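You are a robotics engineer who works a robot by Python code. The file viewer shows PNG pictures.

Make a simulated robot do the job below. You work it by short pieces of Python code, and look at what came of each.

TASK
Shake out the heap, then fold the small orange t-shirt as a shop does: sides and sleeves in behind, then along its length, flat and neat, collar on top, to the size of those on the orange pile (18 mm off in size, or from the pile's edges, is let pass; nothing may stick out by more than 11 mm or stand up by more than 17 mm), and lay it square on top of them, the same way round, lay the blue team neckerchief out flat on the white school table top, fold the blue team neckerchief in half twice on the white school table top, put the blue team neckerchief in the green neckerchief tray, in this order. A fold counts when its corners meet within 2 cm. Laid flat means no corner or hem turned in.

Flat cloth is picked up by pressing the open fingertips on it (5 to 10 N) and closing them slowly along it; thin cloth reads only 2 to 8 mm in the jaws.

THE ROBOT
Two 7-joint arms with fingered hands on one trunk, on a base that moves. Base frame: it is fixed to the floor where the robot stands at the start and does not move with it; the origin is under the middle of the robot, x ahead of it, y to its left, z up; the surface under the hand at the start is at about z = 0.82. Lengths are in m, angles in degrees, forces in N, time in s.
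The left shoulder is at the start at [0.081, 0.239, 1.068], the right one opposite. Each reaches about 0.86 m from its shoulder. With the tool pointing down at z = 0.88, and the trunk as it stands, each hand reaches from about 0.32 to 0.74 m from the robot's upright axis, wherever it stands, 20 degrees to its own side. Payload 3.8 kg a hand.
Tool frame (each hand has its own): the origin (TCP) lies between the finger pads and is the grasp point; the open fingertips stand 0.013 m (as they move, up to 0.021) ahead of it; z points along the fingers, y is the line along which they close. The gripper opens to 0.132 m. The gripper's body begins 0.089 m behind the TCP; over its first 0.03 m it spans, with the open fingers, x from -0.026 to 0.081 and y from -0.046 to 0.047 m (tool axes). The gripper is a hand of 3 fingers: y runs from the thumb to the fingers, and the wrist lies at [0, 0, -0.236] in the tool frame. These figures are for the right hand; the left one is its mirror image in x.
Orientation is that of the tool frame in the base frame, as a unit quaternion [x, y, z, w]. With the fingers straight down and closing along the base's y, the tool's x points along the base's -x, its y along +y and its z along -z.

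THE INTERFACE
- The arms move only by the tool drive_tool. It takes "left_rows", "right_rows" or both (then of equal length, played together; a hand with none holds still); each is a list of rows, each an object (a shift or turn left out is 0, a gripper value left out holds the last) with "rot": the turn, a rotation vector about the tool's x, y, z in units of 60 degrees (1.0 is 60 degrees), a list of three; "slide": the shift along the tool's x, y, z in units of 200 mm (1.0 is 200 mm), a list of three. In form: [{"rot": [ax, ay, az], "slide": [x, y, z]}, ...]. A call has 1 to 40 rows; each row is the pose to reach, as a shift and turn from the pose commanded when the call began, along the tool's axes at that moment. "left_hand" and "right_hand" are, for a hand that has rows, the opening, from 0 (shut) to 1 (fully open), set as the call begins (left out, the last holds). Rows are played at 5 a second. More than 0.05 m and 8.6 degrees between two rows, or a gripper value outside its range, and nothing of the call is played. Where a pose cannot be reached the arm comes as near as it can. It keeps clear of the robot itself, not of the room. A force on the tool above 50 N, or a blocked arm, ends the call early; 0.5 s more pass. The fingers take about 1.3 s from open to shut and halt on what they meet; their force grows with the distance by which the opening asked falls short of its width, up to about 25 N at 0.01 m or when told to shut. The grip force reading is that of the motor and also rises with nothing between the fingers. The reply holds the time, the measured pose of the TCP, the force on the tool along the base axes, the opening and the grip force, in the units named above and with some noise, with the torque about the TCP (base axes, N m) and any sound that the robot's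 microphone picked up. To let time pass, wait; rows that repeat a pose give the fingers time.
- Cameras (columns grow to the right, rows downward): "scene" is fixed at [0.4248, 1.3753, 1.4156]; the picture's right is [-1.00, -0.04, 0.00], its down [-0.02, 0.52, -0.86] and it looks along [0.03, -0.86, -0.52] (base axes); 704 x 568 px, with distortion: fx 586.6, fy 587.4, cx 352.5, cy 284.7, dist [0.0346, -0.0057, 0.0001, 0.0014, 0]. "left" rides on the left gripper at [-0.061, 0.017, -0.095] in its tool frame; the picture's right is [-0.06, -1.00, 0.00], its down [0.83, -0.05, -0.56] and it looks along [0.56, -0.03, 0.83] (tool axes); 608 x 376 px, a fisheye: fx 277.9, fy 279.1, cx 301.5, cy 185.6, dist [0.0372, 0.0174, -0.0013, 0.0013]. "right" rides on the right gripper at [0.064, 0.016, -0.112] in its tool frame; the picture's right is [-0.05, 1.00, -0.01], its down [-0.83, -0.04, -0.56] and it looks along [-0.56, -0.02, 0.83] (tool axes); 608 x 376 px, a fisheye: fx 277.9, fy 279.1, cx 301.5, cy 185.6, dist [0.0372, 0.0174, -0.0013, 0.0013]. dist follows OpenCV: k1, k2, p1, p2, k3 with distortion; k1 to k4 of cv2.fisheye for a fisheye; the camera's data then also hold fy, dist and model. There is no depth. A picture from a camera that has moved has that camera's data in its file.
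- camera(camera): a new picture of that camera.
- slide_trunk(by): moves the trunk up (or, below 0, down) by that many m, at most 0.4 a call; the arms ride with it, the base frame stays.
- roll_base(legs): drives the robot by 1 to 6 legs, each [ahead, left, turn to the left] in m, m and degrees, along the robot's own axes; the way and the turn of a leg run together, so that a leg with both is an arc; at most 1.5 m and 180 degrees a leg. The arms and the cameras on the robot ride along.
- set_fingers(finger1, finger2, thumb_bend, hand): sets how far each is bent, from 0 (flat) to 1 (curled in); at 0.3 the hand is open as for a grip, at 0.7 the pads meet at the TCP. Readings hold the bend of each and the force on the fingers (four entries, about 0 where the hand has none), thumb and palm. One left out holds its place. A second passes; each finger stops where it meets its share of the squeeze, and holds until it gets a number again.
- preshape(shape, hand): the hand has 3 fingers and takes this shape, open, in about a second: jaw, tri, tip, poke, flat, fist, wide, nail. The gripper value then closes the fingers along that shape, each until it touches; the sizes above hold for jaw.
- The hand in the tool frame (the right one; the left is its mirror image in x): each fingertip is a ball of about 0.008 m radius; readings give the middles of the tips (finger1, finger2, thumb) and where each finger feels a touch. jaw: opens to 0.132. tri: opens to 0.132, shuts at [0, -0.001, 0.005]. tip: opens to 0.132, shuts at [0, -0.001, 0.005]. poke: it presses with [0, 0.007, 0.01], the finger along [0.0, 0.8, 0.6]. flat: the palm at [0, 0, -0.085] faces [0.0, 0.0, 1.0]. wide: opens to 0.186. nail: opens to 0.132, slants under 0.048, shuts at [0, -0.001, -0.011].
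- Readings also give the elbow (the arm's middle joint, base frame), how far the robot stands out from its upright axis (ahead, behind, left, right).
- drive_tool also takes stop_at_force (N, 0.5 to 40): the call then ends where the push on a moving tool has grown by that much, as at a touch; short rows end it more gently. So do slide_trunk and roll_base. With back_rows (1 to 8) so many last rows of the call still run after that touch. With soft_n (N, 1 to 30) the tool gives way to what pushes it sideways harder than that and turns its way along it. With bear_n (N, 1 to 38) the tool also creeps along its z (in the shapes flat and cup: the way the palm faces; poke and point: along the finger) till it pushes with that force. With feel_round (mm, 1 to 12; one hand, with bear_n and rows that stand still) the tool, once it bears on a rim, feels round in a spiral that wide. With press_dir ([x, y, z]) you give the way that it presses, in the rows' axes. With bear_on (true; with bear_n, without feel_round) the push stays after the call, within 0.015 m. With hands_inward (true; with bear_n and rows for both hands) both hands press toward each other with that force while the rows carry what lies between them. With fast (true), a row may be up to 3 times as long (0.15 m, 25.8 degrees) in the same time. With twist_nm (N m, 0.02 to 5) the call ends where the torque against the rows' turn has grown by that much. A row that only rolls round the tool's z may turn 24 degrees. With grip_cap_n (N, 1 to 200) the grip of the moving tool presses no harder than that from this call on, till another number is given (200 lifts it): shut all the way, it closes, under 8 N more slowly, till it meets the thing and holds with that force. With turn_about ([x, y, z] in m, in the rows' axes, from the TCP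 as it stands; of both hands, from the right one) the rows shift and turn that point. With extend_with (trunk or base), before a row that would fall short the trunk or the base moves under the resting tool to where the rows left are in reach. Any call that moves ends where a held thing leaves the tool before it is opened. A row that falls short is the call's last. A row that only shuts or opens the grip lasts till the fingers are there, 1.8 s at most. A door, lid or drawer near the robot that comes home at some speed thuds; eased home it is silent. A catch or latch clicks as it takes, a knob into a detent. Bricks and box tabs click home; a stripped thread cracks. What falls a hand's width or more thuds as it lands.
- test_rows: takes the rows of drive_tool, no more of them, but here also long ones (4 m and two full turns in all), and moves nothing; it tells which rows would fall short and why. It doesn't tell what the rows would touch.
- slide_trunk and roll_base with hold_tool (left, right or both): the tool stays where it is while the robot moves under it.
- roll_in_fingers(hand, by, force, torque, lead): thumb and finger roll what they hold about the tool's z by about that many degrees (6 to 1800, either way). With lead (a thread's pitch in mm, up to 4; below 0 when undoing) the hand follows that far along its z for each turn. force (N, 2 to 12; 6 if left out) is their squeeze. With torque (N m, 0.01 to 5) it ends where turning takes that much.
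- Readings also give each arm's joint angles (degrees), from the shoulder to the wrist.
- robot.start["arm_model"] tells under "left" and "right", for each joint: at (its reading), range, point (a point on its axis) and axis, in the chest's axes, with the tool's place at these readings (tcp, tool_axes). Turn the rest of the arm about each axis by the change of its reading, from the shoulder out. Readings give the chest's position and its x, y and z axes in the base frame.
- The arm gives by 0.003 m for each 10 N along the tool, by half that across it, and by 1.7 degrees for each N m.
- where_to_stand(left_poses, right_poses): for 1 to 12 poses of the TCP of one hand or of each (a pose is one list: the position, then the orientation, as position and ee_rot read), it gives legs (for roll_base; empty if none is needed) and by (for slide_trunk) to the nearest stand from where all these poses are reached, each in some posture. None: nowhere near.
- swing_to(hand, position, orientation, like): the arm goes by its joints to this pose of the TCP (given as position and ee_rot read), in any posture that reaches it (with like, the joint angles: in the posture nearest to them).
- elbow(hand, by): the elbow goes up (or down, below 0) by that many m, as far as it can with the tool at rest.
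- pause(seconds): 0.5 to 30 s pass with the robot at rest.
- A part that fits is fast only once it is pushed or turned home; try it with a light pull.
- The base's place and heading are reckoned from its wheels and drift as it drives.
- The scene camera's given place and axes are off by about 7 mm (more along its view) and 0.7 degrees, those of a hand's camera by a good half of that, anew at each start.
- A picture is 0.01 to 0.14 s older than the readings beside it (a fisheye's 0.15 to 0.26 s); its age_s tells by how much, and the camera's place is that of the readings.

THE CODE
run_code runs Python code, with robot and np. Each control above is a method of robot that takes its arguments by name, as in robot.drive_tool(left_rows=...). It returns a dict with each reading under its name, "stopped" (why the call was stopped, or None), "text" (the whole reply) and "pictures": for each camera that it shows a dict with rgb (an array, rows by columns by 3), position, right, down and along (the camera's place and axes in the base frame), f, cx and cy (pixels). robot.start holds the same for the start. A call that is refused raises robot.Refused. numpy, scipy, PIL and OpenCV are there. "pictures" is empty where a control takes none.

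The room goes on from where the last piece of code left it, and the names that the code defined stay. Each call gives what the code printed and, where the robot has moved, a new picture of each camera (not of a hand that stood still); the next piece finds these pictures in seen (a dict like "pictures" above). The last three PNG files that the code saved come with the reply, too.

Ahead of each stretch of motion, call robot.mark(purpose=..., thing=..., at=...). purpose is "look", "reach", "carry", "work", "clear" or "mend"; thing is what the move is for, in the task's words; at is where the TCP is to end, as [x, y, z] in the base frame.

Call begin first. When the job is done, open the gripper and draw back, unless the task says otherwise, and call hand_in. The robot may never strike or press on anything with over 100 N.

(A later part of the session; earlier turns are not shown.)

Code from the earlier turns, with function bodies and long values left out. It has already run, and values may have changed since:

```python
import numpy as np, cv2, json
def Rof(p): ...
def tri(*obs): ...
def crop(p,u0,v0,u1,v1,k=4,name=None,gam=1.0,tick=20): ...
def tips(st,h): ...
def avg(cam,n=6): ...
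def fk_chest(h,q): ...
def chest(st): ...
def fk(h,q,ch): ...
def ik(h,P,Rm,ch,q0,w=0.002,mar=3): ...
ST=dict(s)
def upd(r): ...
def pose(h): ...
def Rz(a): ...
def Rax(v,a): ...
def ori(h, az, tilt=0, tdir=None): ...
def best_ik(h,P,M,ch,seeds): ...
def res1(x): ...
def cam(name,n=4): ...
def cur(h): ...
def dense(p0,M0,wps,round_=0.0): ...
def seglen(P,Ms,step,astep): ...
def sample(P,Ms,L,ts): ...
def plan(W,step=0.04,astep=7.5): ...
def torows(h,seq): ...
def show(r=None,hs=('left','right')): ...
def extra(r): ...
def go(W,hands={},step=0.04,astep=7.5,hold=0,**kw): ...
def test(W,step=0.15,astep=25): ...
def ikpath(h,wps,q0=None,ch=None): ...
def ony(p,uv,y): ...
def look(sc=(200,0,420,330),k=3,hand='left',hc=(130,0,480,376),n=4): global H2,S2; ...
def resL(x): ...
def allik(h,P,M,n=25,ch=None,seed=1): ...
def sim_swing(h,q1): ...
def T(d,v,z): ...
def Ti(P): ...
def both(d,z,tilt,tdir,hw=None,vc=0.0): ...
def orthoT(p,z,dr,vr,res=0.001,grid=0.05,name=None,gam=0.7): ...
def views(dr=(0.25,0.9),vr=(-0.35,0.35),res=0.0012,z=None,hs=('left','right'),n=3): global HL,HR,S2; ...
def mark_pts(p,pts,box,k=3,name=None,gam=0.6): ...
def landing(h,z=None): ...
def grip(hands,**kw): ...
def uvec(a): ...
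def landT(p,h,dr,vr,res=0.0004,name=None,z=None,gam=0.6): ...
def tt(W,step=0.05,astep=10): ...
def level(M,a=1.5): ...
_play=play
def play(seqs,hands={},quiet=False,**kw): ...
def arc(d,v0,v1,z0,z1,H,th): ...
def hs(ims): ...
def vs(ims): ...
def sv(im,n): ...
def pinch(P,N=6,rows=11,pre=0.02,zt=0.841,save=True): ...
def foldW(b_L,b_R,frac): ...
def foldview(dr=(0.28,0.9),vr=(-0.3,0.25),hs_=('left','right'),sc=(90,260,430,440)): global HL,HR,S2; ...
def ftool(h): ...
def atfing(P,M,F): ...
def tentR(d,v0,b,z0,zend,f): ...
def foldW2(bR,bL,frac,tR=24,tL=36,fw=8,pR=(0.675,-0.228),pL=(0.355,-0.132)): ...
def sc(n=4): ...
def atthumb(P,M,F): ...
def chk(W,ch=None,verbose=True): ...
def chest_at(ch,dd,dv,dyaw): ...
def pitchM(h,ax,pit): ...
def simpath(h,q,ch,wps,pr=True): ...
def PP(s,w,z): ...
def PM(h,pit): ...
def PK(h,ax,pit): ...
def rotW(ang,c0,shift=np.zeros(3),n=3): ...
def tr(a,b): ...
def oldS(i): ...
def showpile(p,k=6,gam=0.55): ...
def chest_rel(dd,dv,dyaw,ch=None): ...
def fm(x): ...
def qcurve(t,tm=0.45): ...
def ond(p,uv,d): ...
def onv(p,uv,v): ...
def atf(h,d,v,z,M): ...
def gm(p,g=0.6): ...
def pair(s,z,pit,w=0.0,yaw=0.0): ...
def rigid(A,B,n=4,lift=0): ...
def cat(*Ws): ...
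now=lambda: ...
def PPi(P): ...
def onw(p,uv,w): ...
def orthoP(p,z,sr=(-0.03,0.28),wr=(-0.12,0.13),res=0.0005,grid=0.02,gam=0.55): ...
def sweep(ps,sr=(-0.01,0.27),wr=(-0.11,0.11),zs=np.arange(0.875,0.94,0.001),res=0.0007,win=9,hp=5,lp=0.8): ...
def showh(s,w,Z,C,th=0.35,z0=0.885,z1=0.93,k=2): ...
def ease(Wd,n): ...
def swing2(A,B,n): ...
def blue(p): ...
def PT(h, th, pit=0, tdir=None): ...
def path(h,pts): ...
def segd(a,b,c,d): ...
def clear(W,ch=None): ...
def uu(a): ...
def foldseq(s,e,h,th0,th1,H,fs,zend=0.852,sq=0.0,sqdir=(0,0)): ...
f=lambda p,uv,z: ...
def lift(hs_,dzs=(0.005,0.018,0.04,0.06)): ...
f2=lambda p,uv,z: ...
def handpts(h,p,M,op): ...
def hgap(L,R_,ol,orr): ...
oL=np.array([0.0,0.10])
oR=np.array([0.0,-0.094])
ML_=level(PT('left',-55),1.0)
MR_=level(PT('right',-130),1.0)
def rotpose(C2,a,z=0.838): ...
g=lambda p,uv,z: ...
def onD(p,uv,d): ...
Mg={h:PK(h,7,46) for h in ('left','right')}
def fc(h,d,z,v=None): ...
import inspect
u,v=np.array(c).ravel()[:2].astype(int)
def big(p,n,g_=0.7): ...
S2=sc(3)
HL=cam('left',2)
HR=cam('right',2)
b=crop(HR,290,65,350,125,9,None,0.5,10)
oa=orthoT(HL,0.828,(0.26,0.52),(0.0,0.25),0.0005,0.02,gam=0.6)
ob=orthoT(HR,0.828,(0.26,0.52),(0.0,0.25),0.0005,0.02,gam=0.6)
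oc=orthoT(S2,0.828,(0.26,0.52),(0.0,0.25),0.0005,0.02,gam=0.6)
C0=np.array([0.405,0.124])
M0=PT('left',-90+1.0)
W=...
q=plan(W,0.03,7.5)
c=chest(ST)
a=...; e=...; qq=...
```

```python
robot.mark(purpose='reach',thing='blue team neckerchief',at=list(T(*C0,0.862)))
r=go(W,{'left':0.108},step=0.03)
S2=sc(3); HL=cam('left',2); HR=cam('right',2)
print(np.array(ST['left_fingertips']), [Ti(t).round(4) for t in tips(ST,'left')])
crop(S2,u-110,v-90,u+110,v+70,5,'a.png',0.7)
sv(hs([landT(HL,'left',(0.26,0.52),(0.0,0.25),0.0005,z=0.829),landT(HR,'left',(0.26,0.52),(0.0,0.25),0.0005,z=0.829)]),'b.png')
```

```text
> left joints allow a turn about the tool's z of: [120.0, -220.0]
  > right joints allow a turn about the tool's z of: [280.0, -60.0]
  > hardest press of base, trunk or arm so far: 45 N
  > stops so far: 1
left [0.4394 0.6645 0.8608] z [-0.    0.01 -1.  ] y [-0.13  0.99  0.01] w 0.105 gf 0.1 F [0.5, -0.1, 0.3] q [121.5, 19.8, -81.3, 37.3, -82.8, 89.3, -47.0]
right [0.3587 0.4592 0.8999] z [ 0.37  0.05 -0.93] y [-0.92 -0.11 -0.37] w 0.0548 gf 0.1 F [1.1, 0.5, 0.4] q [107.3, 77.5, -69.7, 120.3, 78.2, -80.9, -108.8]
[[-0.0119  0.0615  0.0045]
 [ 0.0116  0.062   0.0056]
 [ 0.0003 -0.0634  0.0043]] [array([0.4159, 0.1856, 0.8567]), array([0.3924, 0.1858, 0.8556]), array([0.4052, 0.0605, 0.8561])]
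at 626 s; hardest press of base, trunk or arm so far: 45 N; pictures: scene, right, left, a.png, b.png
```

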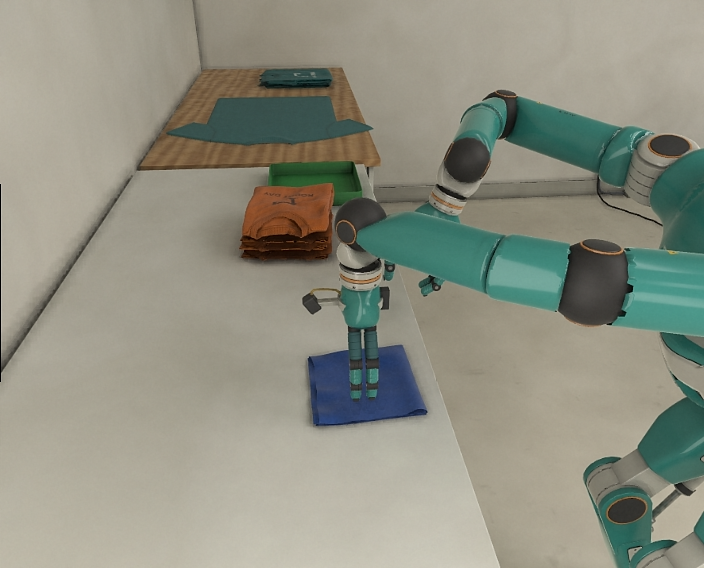

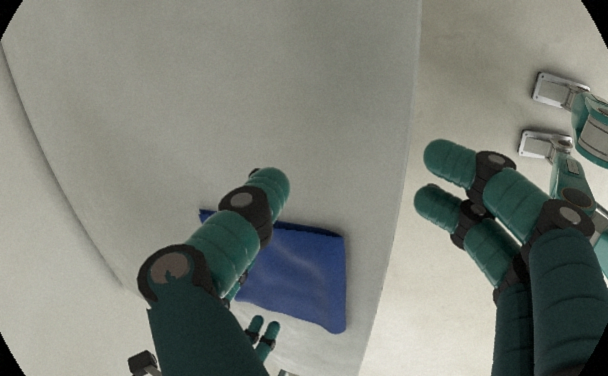

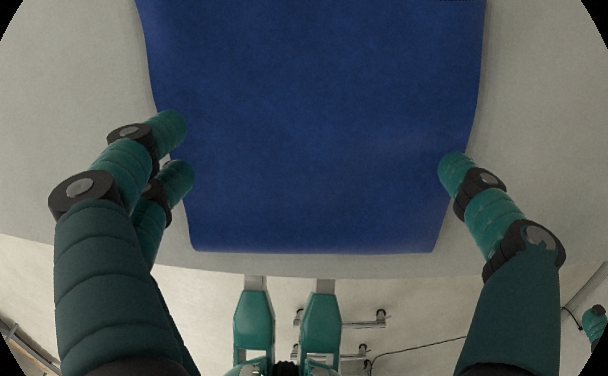

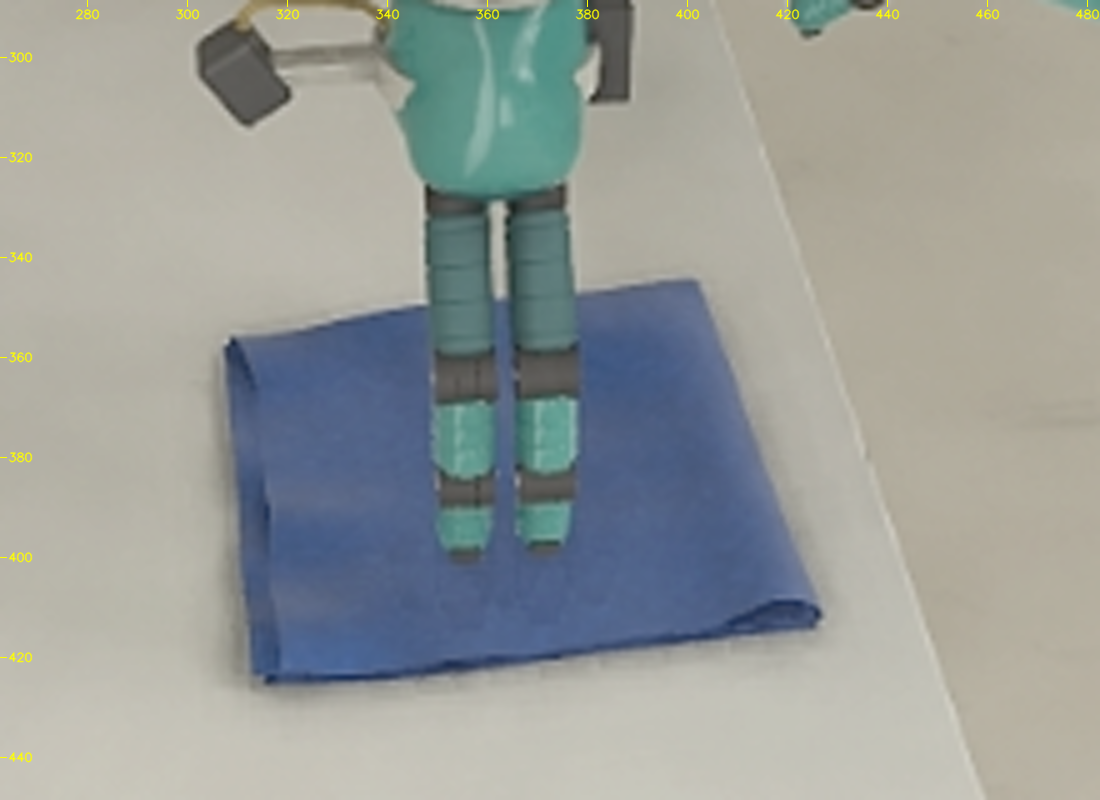

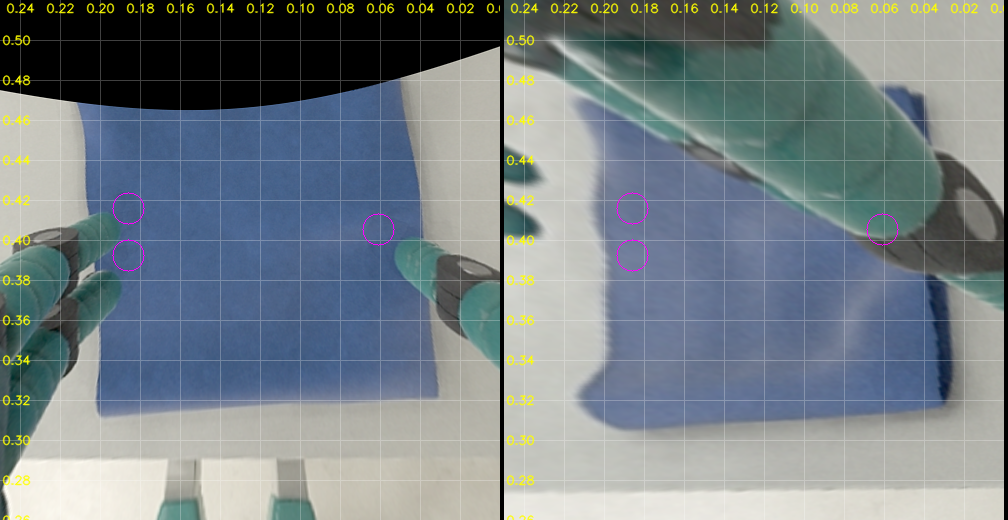

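```python
ML0=lambda a: level(PT('left',a),0.5)
robot.mark(purpose='work',thing='blue team neckerchief',at=list(T(*C0,0.836)))
r=play({'left':[(T(*C0,0.85),ML0(-89)),(T(*C0,0.842),ML0(-89))]},quiet=True)
r=play({'left':[(T(*C0,0.842),ML0(-89))]*4},bear_n=5)
print({k:v for k,v in r.items() if k.startswith('left') and ('force' in k or 'touch' in k)})
```

```text
> left joints allow a turn about the tool's z of: [120.0, -220.0]
  > hardest press of base, trunk or arm so far: 45 N
  > stops so far: 1
  > left joints allow a turn about the tool's z of: [120.0, -220.0]
  > hardest press of base, trunk or arm so far: 45 N
  > stops so far: 1
left [0.4401 0.6653 0.8357] z [ 0.    0.01 -1.  ] y [-0.14  0.99  0.01] w 0.105 gf 0.0 F [-0.2, 0.3, 4.3] q [119.4, 18.9, -82.0, 36.7, -83.7, 87.2, -47.2]
{'left_ft_force': [-0.2, 0.3, 4.3], 'left_mean force': [0.14, 0.25, 0.9], 'left_finger_force': 0.0, 'left_finger forces': [0.0, 0.0, 0.0, 0.0, 0.0, 0.1]}
at 628 s; hardest press of base, trunk or arm so far: 45 N; pictures: scene, left
```

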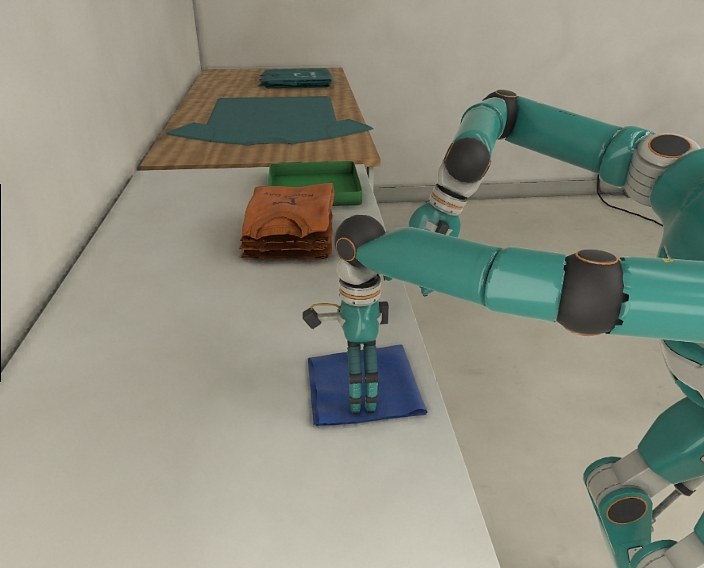

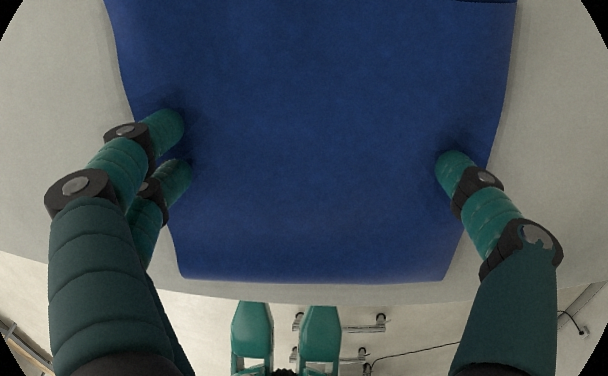

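```python
print(r['text']); 
print({k:v for k,v in ST.items() if 'torque' in k})
```

```text
t: 627.9
left_position: [0.4401, 0.6653, 0.8357]
left_ee_rot: [-0.069, 0.998, 0.004, 0.001]
left_ft_force: [-0.2, 0.3, 4.3]
left_mean force: [0.14, 0.25, 0.9]
left_moment: [-0.15, 0.03, -0.03]
left_gripper_width: 0.105
left_finger_force: 0.0
left_shape: jaw
left_bend: [0.37, 0.38, 0.38]
left_finger forces: [0.0, 0.0, 0.0, 0.0, 0.0, 0.1]
left_fingertips: [[-0.0119, 0.0615, 0.0045], [0.0114, 0.0621, 0.0053], [0.0003, -0.0634, 0.0043]]
left_joint angles: [119.4, 18.9, -82.0, 36.7, -83.7, 87.2, -47.2]
left_elbow: [0.1801, 0.809, 1.084]
right_position: [0.3582, 0.4591, 0.8999]
right_ee_rot: [0.734, -0.652, 0.122, -0.144]
right_ft_force: [0.7, 0.5, 0.0]
right_mean force: [0.86, 0.68, 0.24]
right_moment: [-0.07, 0.13, -0.03]
right_gripper_width: 0.0548
right_finger_force: 0.0
right_shape: jaw
right_bend: [0.53, 0.53, 0.53]
right_finger forces: [0.0, 0.0, 0.1, 0.1, 0.0, 0.0]
right_fingertips: [[0.0127, 0.0358, 0.0046], [-0.0122, 0.0351, 0.0054], [-0.0002, -0.0357, 0.0042]]
right_joint angles: [107.3, 77.4, -69.7, 120.2, 78.2, -81.0, -108.9]
right_elbow: [0.172, 0.1651, 1.1211]
left joints allow a turn about the tool's z of: [120.0, -220.0]
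trunk travel left (down, up): [-0.371, 0.11]
robot x, y, heading: [-0.1971, 0.5886, 8.2]
stands out: [0.73, 0.28, 0.31, 0.54]
chest position: [-0.1568, 0.5924, 1.0704]
chest axes: [[0.8809, 0.1268, -0.4559], [-0.1425, 0.9898, 0.0], [0.4513, 0.065, 0.89]]
hardest press of base, trunk or arm so far: 45 N
stops so far: 1
{}
at 628 s; hardest press of base, trunk or arm so far: 45 N; pictures: none, as the robot has not moved
```

```python
ML0=lambda a: level(PT('left',a),0.25)
z0=pose('left')[0][2]
angs=[-89,-87,-83,-77,-69.5,-62,-54.5,-47,-39.5,-33,-29]
r=play({'left':[(T(*C0,z0),ML0(a)) for a in angs]},bear_n=5)
print(r['left_moment'])
S2=sc(3); HL=cam('left',2); HR=cam('right',2)
crop(S2,u-110,v-90,u+110,v+70,5,'a.png',0.7)
big(HL,'b.png');big(HR,'c.png')
```

```text
> left joints allow a turn about the tool's z of: [180.0, -160.0]
  > hardest press of base, trunk or arm so far: 45 N
  > stops so far: 1
left [0.4395 0.6645 0.8358] z [-0.01  0.   -1.  ] y [-0.93  0.37  0.01] w 0.109 gf 0.1 F [-0.1, 0.2, 5.7] q [119.7, 18.3, -82.7, 35.3, -82.4, 87.4, 12.1]
[-0.03, 0.12, -0.08]
at 631 s; hardest press of base, trunk or arm so far: 45 N; pictures: scene, left, a.png, b.png, c.png
```

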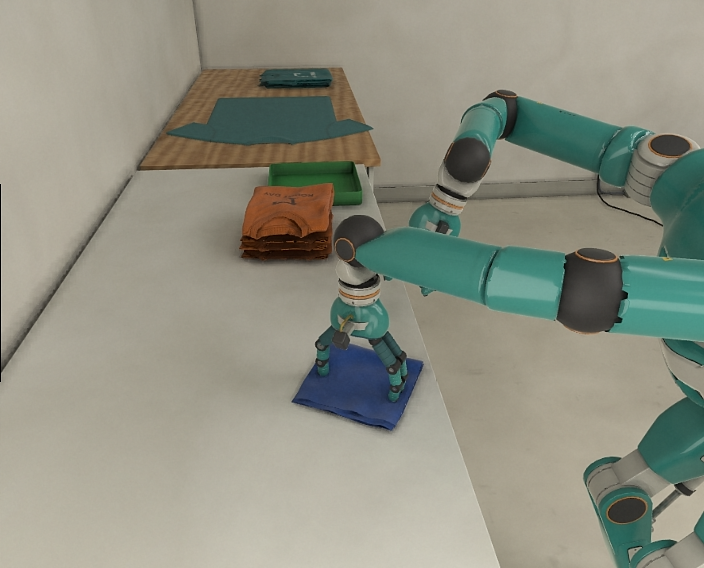

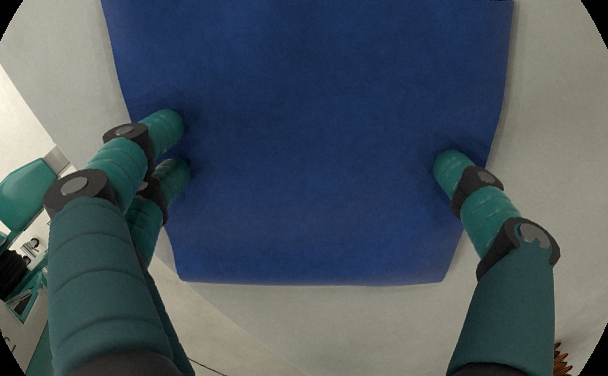

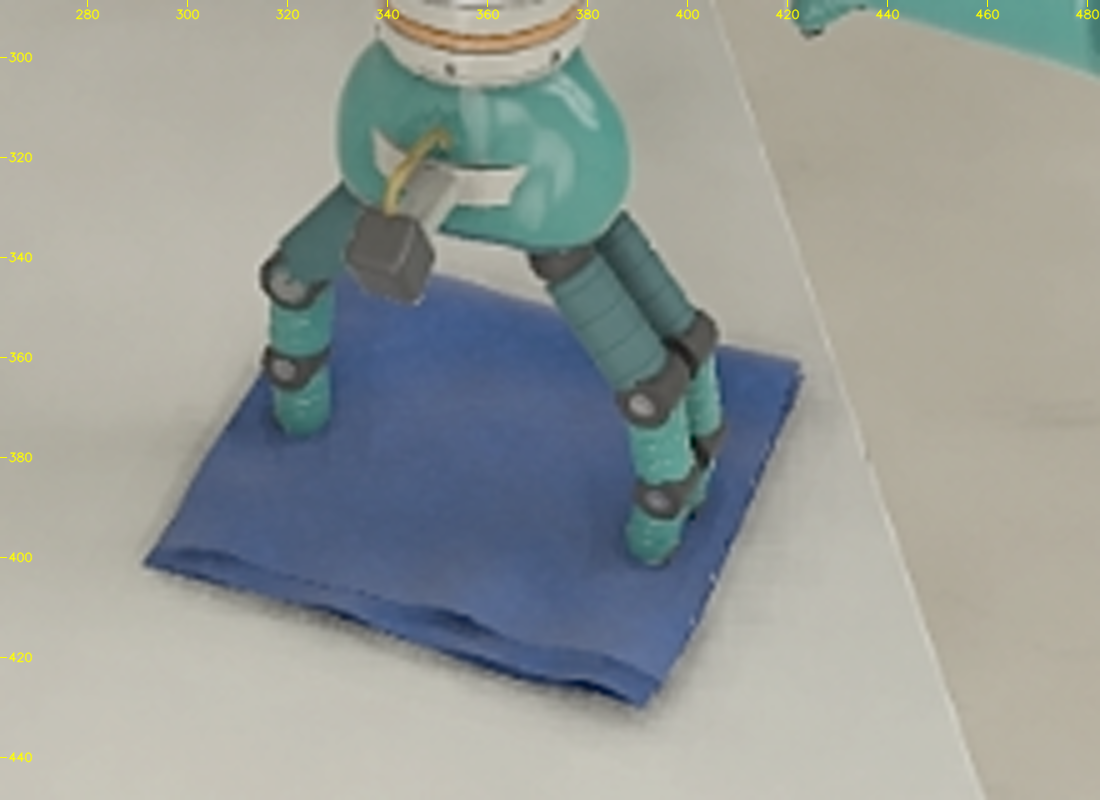

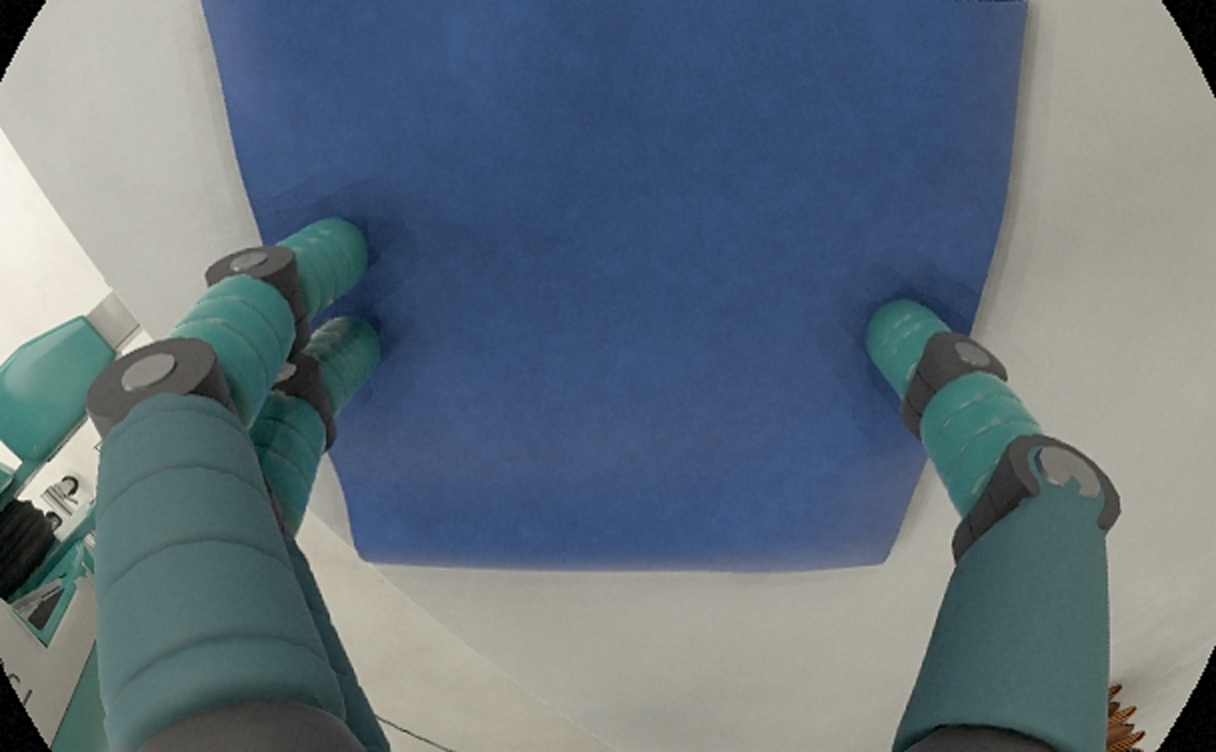

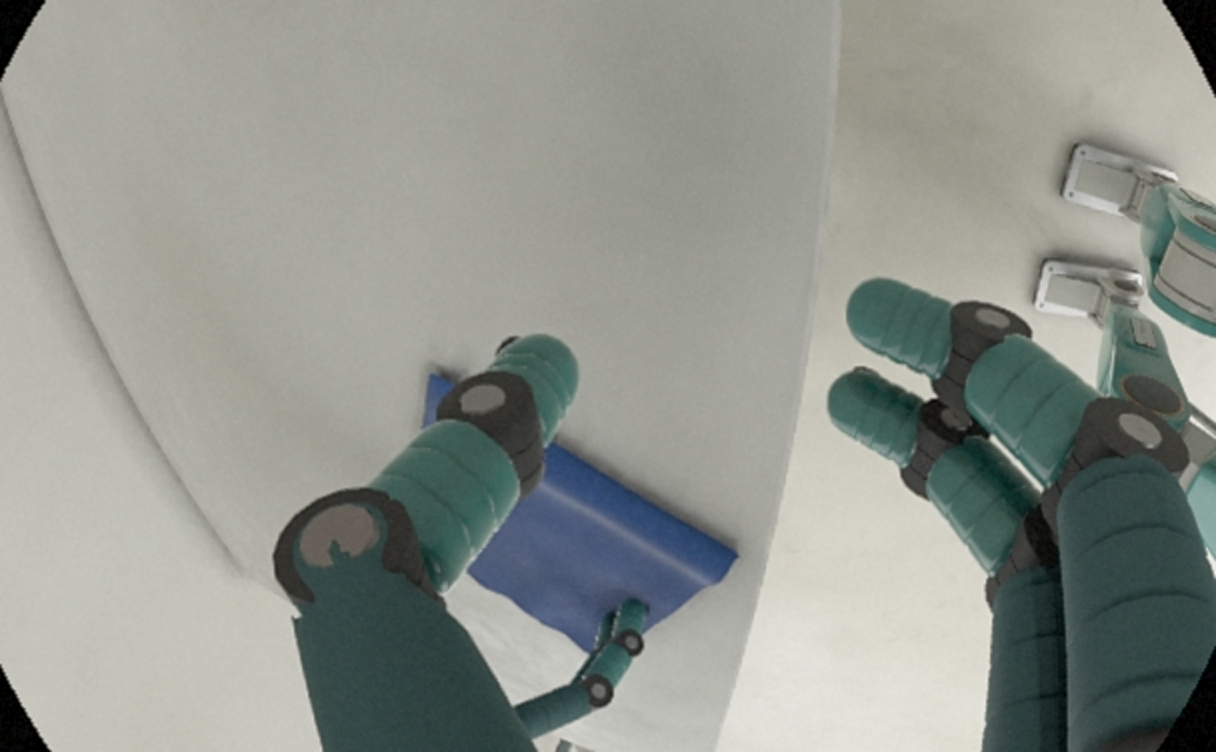

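```python
z0=pose('left')[0][2]
angs=[-27,-23,-17]+list(np.linspace(-9.5,80.5,13))+[86,89,90,90,90,90]
ds=[0.405]*11+[0.403,0.400,0.395,0.388,0.379,0.368,0.356,0.343,0.330,0.319,0.312]
print(len(angs),len(ds))
robot.mark(purpose='work',thing='blue team neckerchief',at=list(T(0.312,0.126,z0)))
seq=[(T(d_,0.124+0.002*(0.405-d_)/0.093,z0),ML0(a)) for a,d_ in zip(angs,ds)]
r=play({'left':seq},bear_n=5)
print(r['left_moment'],r['stopped'])
S2=sc(3); HL=cam('left',2); HR=cam('right',2)
crop(S2,u-50,v-90,u+130,v+70,5,'a.png',0.7)
big(HL,'b.png');big(HR,'c.png')
```

```text
22 22
  > left joints allow a turn about the tool's z of: [320.0, -10.0]
  > hardest press of base, trunk or arm so far: 45 N
  > stops so far: 1
left [0.3478 0.6548 0.8362] z [ 0.   -0.01 -1.  ] y [ 0.13 -0.99  0.01] w 0.1086 gf 0.0 F [0.8, 0.2, 5.2] q [119.9, 35.1, -85.4, 77.7, -81.8, 81.5, 156.7]
[-0.22, -0.09, 0.04] None
at 636 s; hardest press of base, trunk or arm so far: 45 N; pictures: scene, left, a.png, b.png, c.png
```

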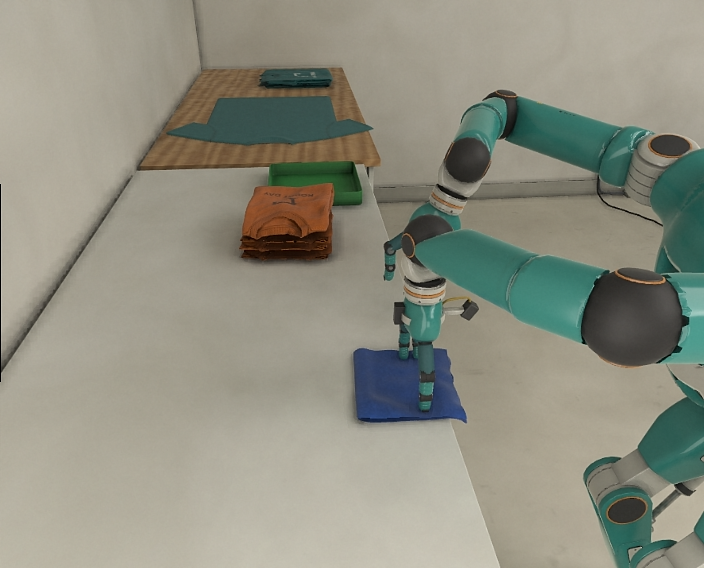

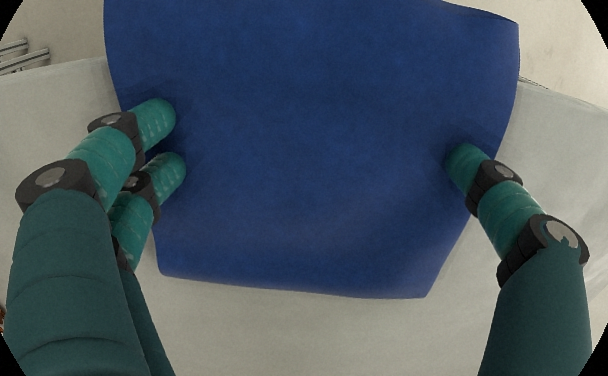

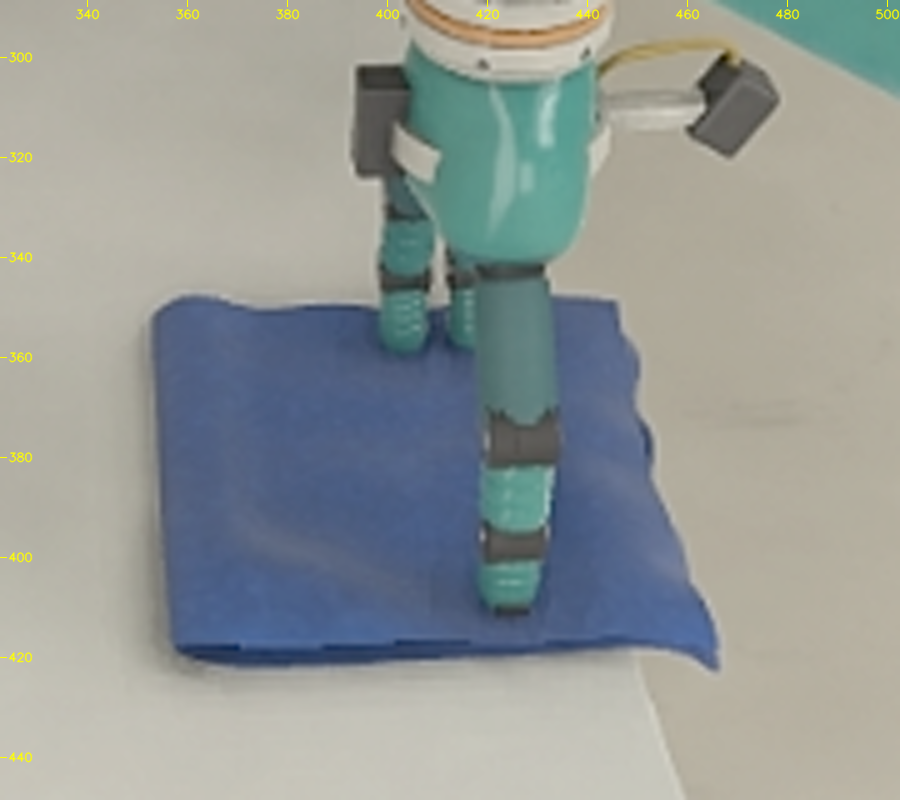

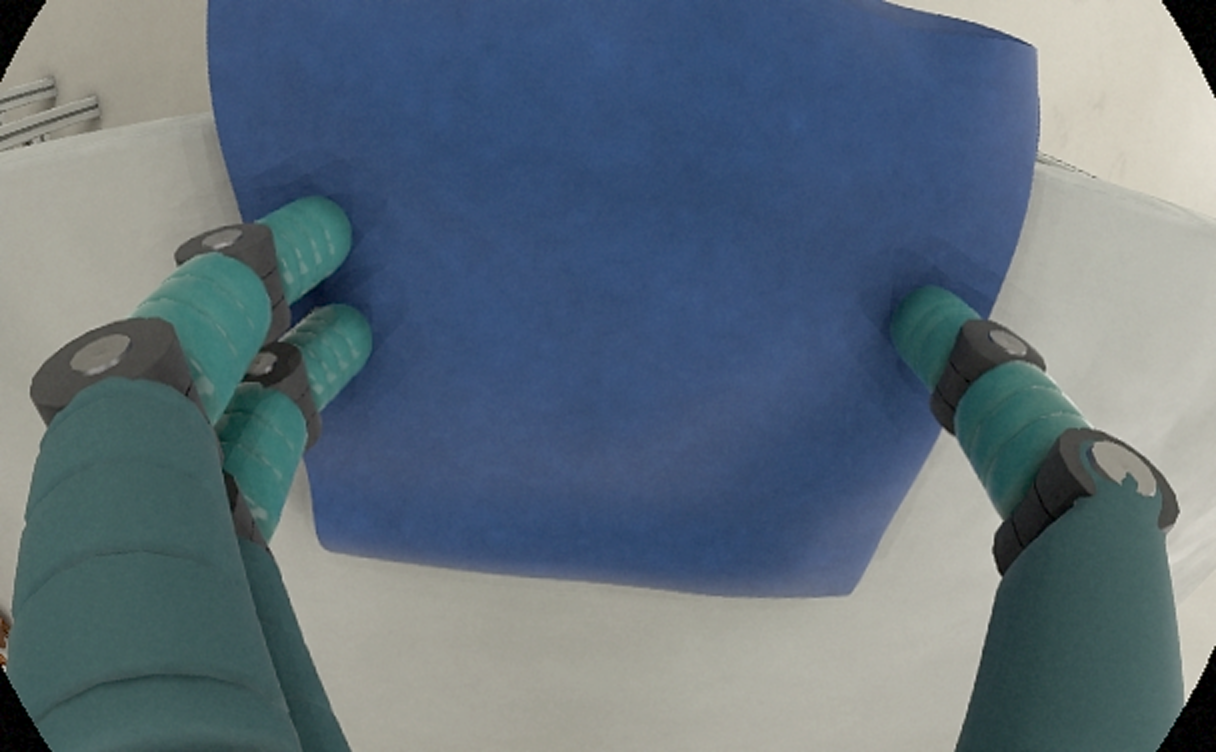

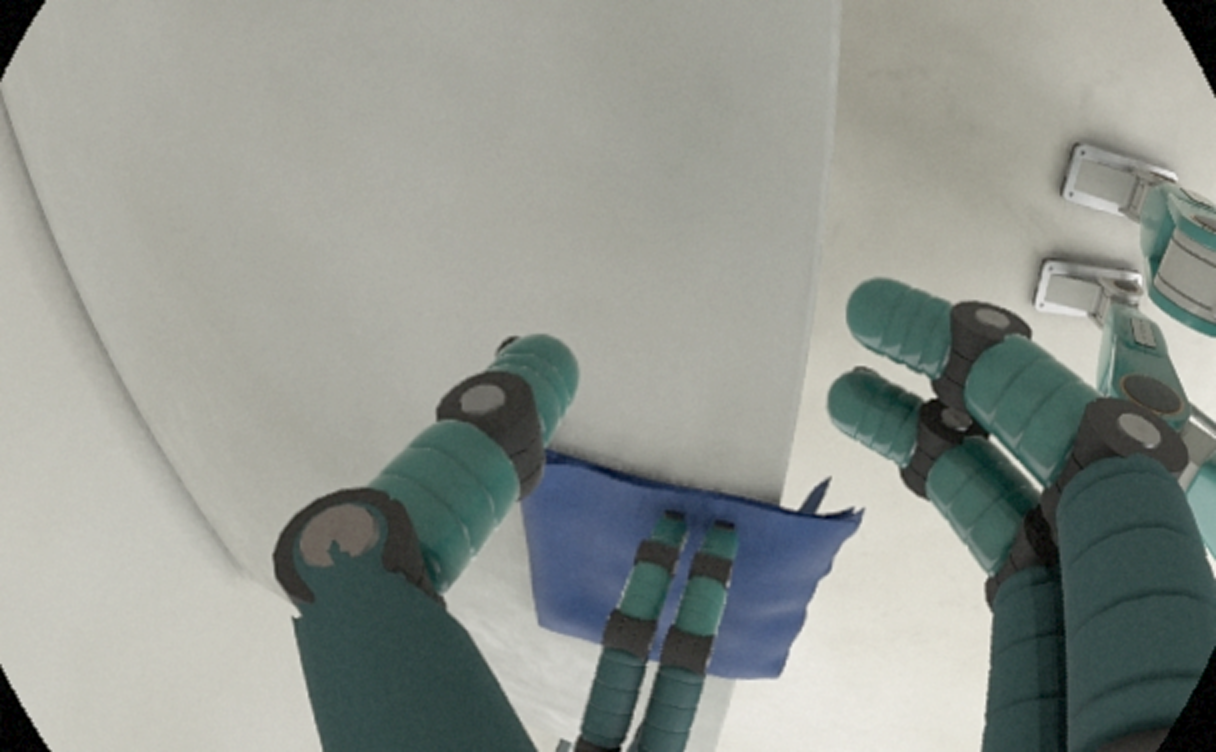

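```python
HR=cam('right',6); S2=sc(6)
a=crop(HR,370,220,450,350,8,None,0.6,10); b=crop(S2,420,340,480,435,11,None,0.6,10)
sv(hs([a,b]),'a.png')
print('edge R',g(HR,(391,248),0.823),g(HR,(365,343),0.823))
print('edge S',g(S2,(451,421),0.823),g(S2,(459,440),0.823))
print('edge L',g(HL,(105,57),0.823),g(HL,(522,82),0.823))
print('side edges L',g(HL,(107,57),0.828),g(HL,(517,82),0.828),g(HL,(160,273),0.83),g(HL,(425,297),0.83))
```

```text
edge R [0.275  0.0382 0.823 ] [0.2756 0.2287 0.823 ]
edge S [0.2792 0.2145 0.823 ] [0.2771 0.2523 0.823 ]
edge L [0.2765 0.0389 0.823 ] [0.2752 0.2136 0.823 ]
side edges L [0.276  0.0439 0.828 ] [0.2753 0.2064 0.828 ] [0.3997 0.0387 0.83  ] [0.4125 0.2078 0.83  ]
at 636 s; hardest press of base, trunk or arm so far: 45 N; pictures: a.png
```

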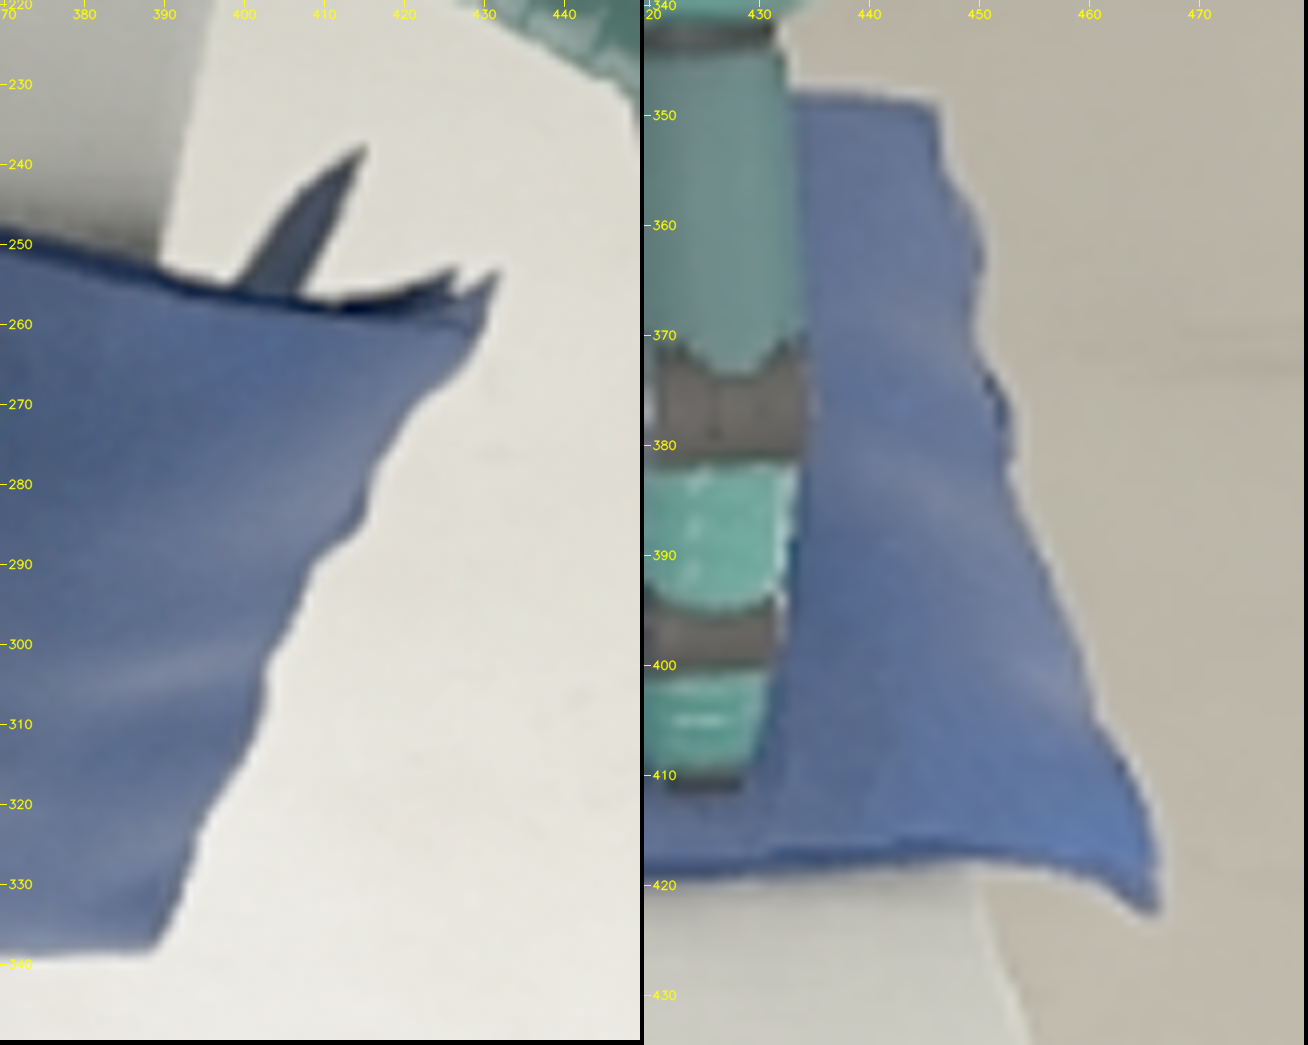

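```python
def onV(p,uv,v):
    a=g(p,uv,0.85); b=g(p,uv,0.80); t=(v-a[1])/(b[1]-a[1]); return (a+t*(b-a)).round(4)
for uv in [(415,238),(426.5,253),(431.7,253.5),(429,261),(399,255)]: print(uv,onV(HR,uv,0.044))
print('left F1 corner',onV(S2,(466,422.5),0.203),onV(S2,(466,417),0.203), onV(HR,(389,338),0.203))
X,e=tri((S2,(446,349.5)),(HR,(429,261)));print(Ti(X),e)
X,e=tri((S2,(466,418)),(HL,(518,24)));print(Ti(X),e)
for h in ('left','right'):
    print(h,ST[h+'_fingertips'],ST[h+'_bend'])
```

```text
(415, 238) [0.2548 0.044  0.7991]
(426.5, 253) [0.2433 0.044  0.8151]
(431.7, 253.5) [0.2386 0.044  0.8144]
(429, 261) [0.2406 0.044  0.8237]
(399, 255) [0.267  0.044  0.8236]
left F1 corner [0.2525 0.203  0.8071] [0.2536 0.203  0.818 ] [0.2479 0.203  0.8201]
[0.2435 0.0432 0.8234] [0.0029, 0.0029]
[0.2533 0.2061 0.8191] [0.0012, 0.0012]
left [[-0.0124, 0.0631, 0.0047], [0.0114, 0.0621, 0.0053], [0.0003, -0.0634, 0.0043]] [0.37, 0.37, 0.37]
right [[0.0127, 0.0358, 0.0046], [-0.0122, 0.0351, 0.0054], [-0.0002, -0.0357, 0.0042]] [0.53, 0.53, 0.53]
at 636 s; hardest press of base, trunk or arm so far: 45 N; pictures: none, as the robot has not moved
```

```python
z0=pose('left')[0][2]
r=play({'left':[(T(0.309,0.126,z0),ML0(91)),(T(0.306,0.126,z0),ML0(92)),(T(0.306,0.126,z0),ML0(92))]},bear_n=5,quiet=True)
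robot.mark(purpose='clear',thing='blue team neckerchief',at=list(T(0.306,0.126,0.89)))
r=lift(['left'],(0.005,0.018,0.04,0.055))
S2=sc(4); HL=cam('left',2); HR=cam('right',4)
a=crop(HR,370,220,450,350,7,None,0.6,10); b=crop(S2,350,335,480,435,9,None,0.6,10)
sv(hs([a,b]),'a.png')
sv(orthoT(HL,0.826,(0.20,0.44),(0.0,0.25),0.0004,0.02,gam=0.6),'b.png')
```

```text
> left joints allow a turn about the tool's z of: [330.0, -10.0]
  > hardest press of base, trunk or arm so far: 45 N
  > stops so far: 1
  > left joints allow a turn about the tool's z of: [330.0, -10.0]
  > hardest press of base, trunk or arm so far: 45 N
  > stops so far: 1
at 638 s; hardest press of base, trunk or arm so far: 45 N; pictures: scene, left, a.png, b.png
```

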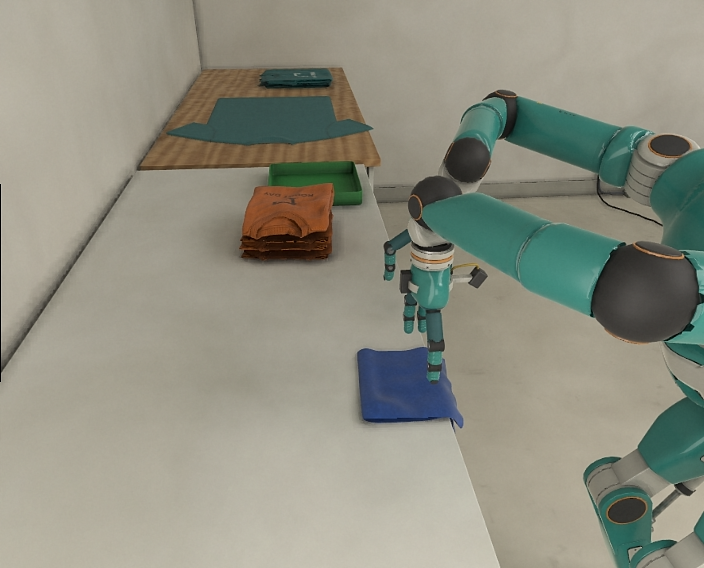

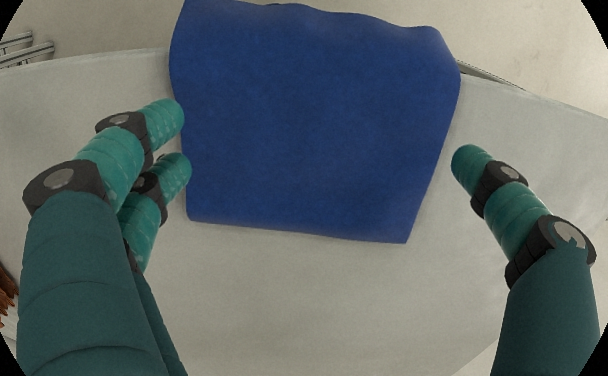

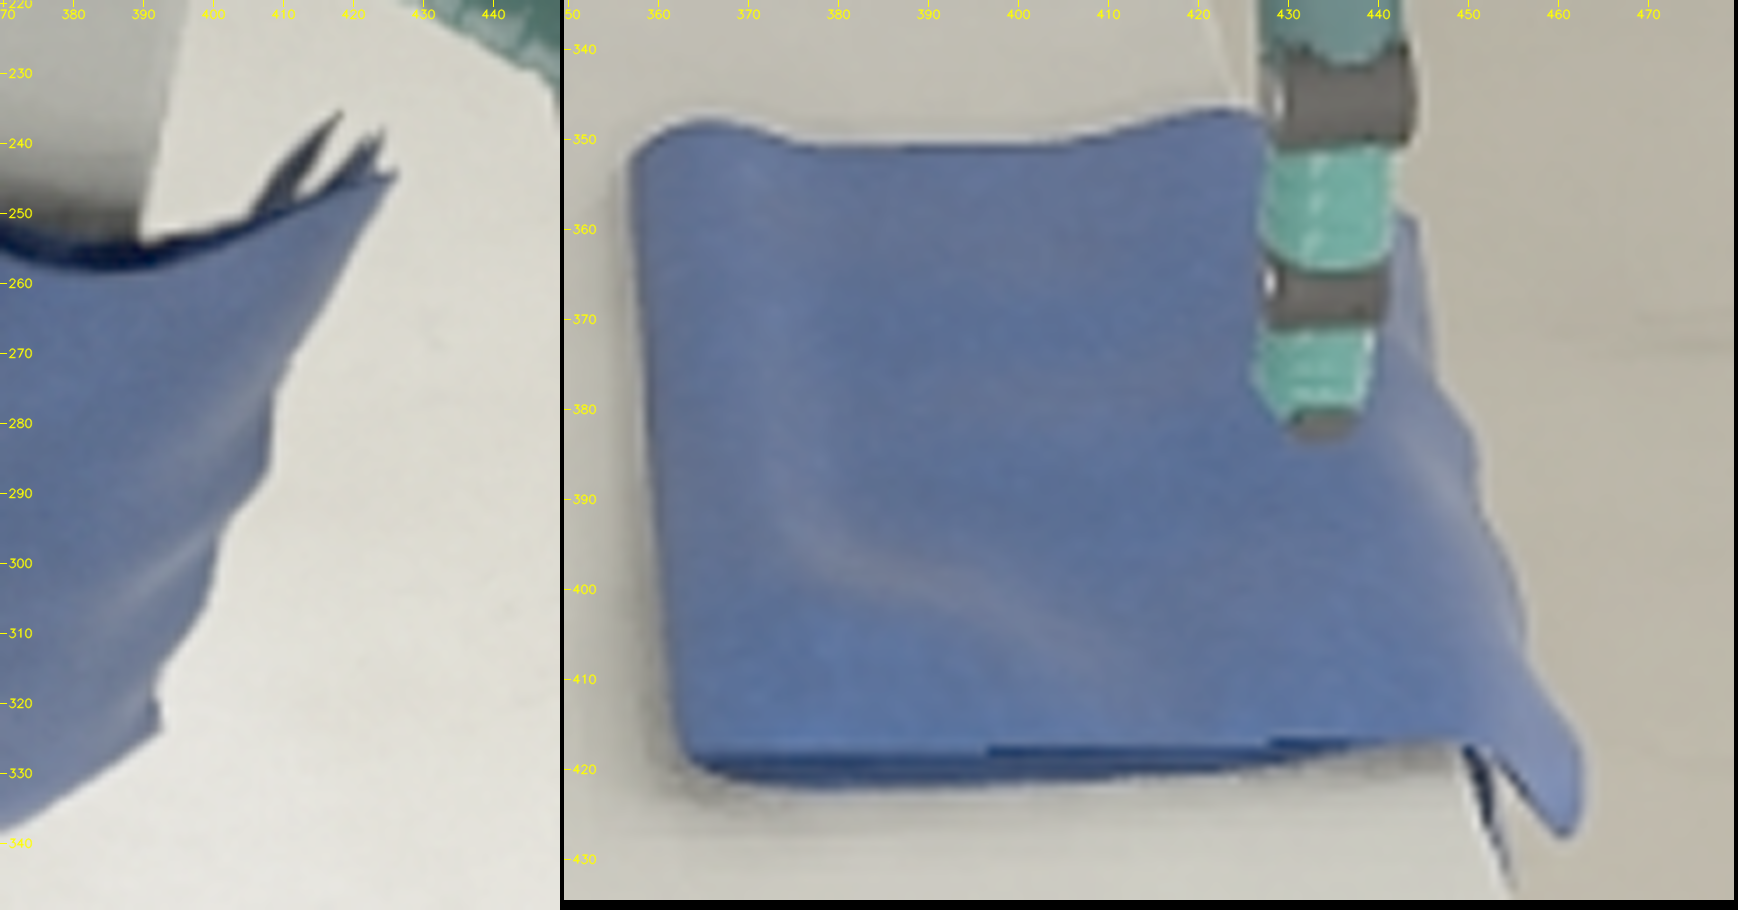

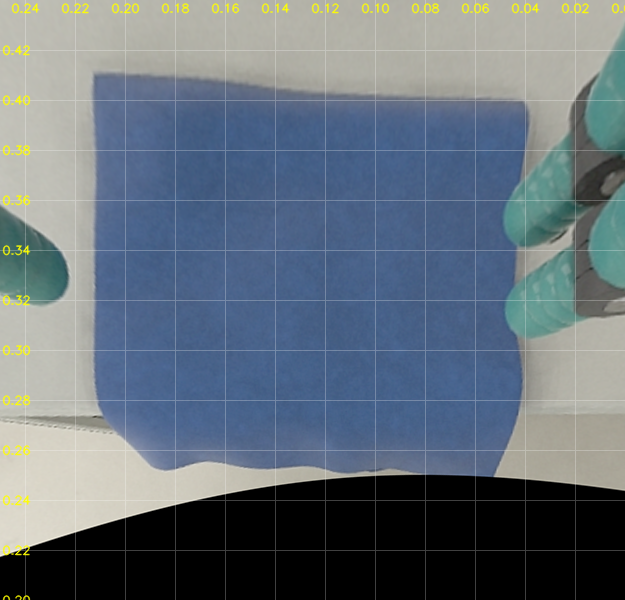

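```python
Fc=np.array([0,0.0105,0.005])
def fcp(h,d,z,v): return (T(d,v,z)-Mg[h]@Fc,Mg[h])
vL,vR=0.186,0.066
W={'left':[(T(0.285,0.17,0.905),PT('left',50,12,0)),(T(0.235,0.19,0.885),PT('left',15,30,0)),(T(0.20,vL,0.85),PT('left',0,42,0)),fcp('left',0.195,0.80,vL)],
   'right':[(T(0.28,-0.04,0.90),PK('right',7,26)),(T(0.24,0.01,0.885),PK('right',7,33)),(T(0.205,0.055,0.85),PK('right',7,42)),fcp('right',0.195,0.80,vR)]}
print(chk(W))
q=plan(W,0.03,7.5); print(len(q['left']))
print([float(hgap(a,b,0.09,0.09)[0]) for a,b in zip(q['left'],q['right'])])
for h in W:
    print(h,[ (Ti(p_+M_@np.array([0,0.05,0.005]))[[0,2]].round(3).tolist(),Ti(p_+M_@np.array([0,-0.05,0.005]))[[0,2]].round(3).tolist()) for p_,M_ in q[h][::2]])
print(clear(W)[-3:])
```

```text
left BAD margins [44. 62. 42.  4. 20. 19. 19.] q4max 140 |q6|min 81 elbow zmin 1.104 err 0.0 end [ 119.   40. -105.  139. -144.   96.  132.]
right BAD margins [62. 66. 67.  3. 87.  3. 65.] q4max 141 |q6|min 81 elbow zmin 0.974 err 3.3 end [  92.   43.  -80.  141.   25. -112.  -71.]
False
15
[0.094, 0.093, 0.096, 0.096, 0.099, 0.103, 0.103, 0.104, 0.104, 0.106, 0.106, 0.087, 0.068, 0.054, 0.046]
left [([0.297, 0.887], [0.306, 0.888]), ([0.278, 0.89], [0.312, 0.895]), ([0.261, 0.893], [0.316, 0.903]), ([0.239, 0.885], [0.31, 0.906]), ([0.216, 0.871], [0.297, 0.906]), ([0.196, 0.857], [0.28, 0.905]), ([0.173, 0.823], [0.25, 0.886]), ([0.168, 0.772], [0.237, 0.844])]
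right [([0.252, 0.876], [0.344, 0.915]), ([0.246, 0.875], [0.337, 0.916]), ([0.24, 0.874], [0.33, 0.917]), ([0.229, 0.869], [0.317, 0.915]), ([0.215, 0.861], [0.301, 0.912]), ([0.201, 0.854], [0.285, 0.908]), ([0.178, 0.823], [0.255, 0.887]), ([0.168, 0.772], [0.237, 0.844])]
[(9, [0.22, 0.19], np.float64(0.151), 'fo', 'fo', np.float64(0.151)), (10, [0.2, 0.19], np.float64(0.13), 'ha', 'fo', np.float64(0.13)), (11, [0.2, 0.19], np.float64(0.12), 'fo', 'fo', np.float64(0.12))]
at 638 s; hardest press of base, trunk or arm so far: 45 N; pictures: scene
```

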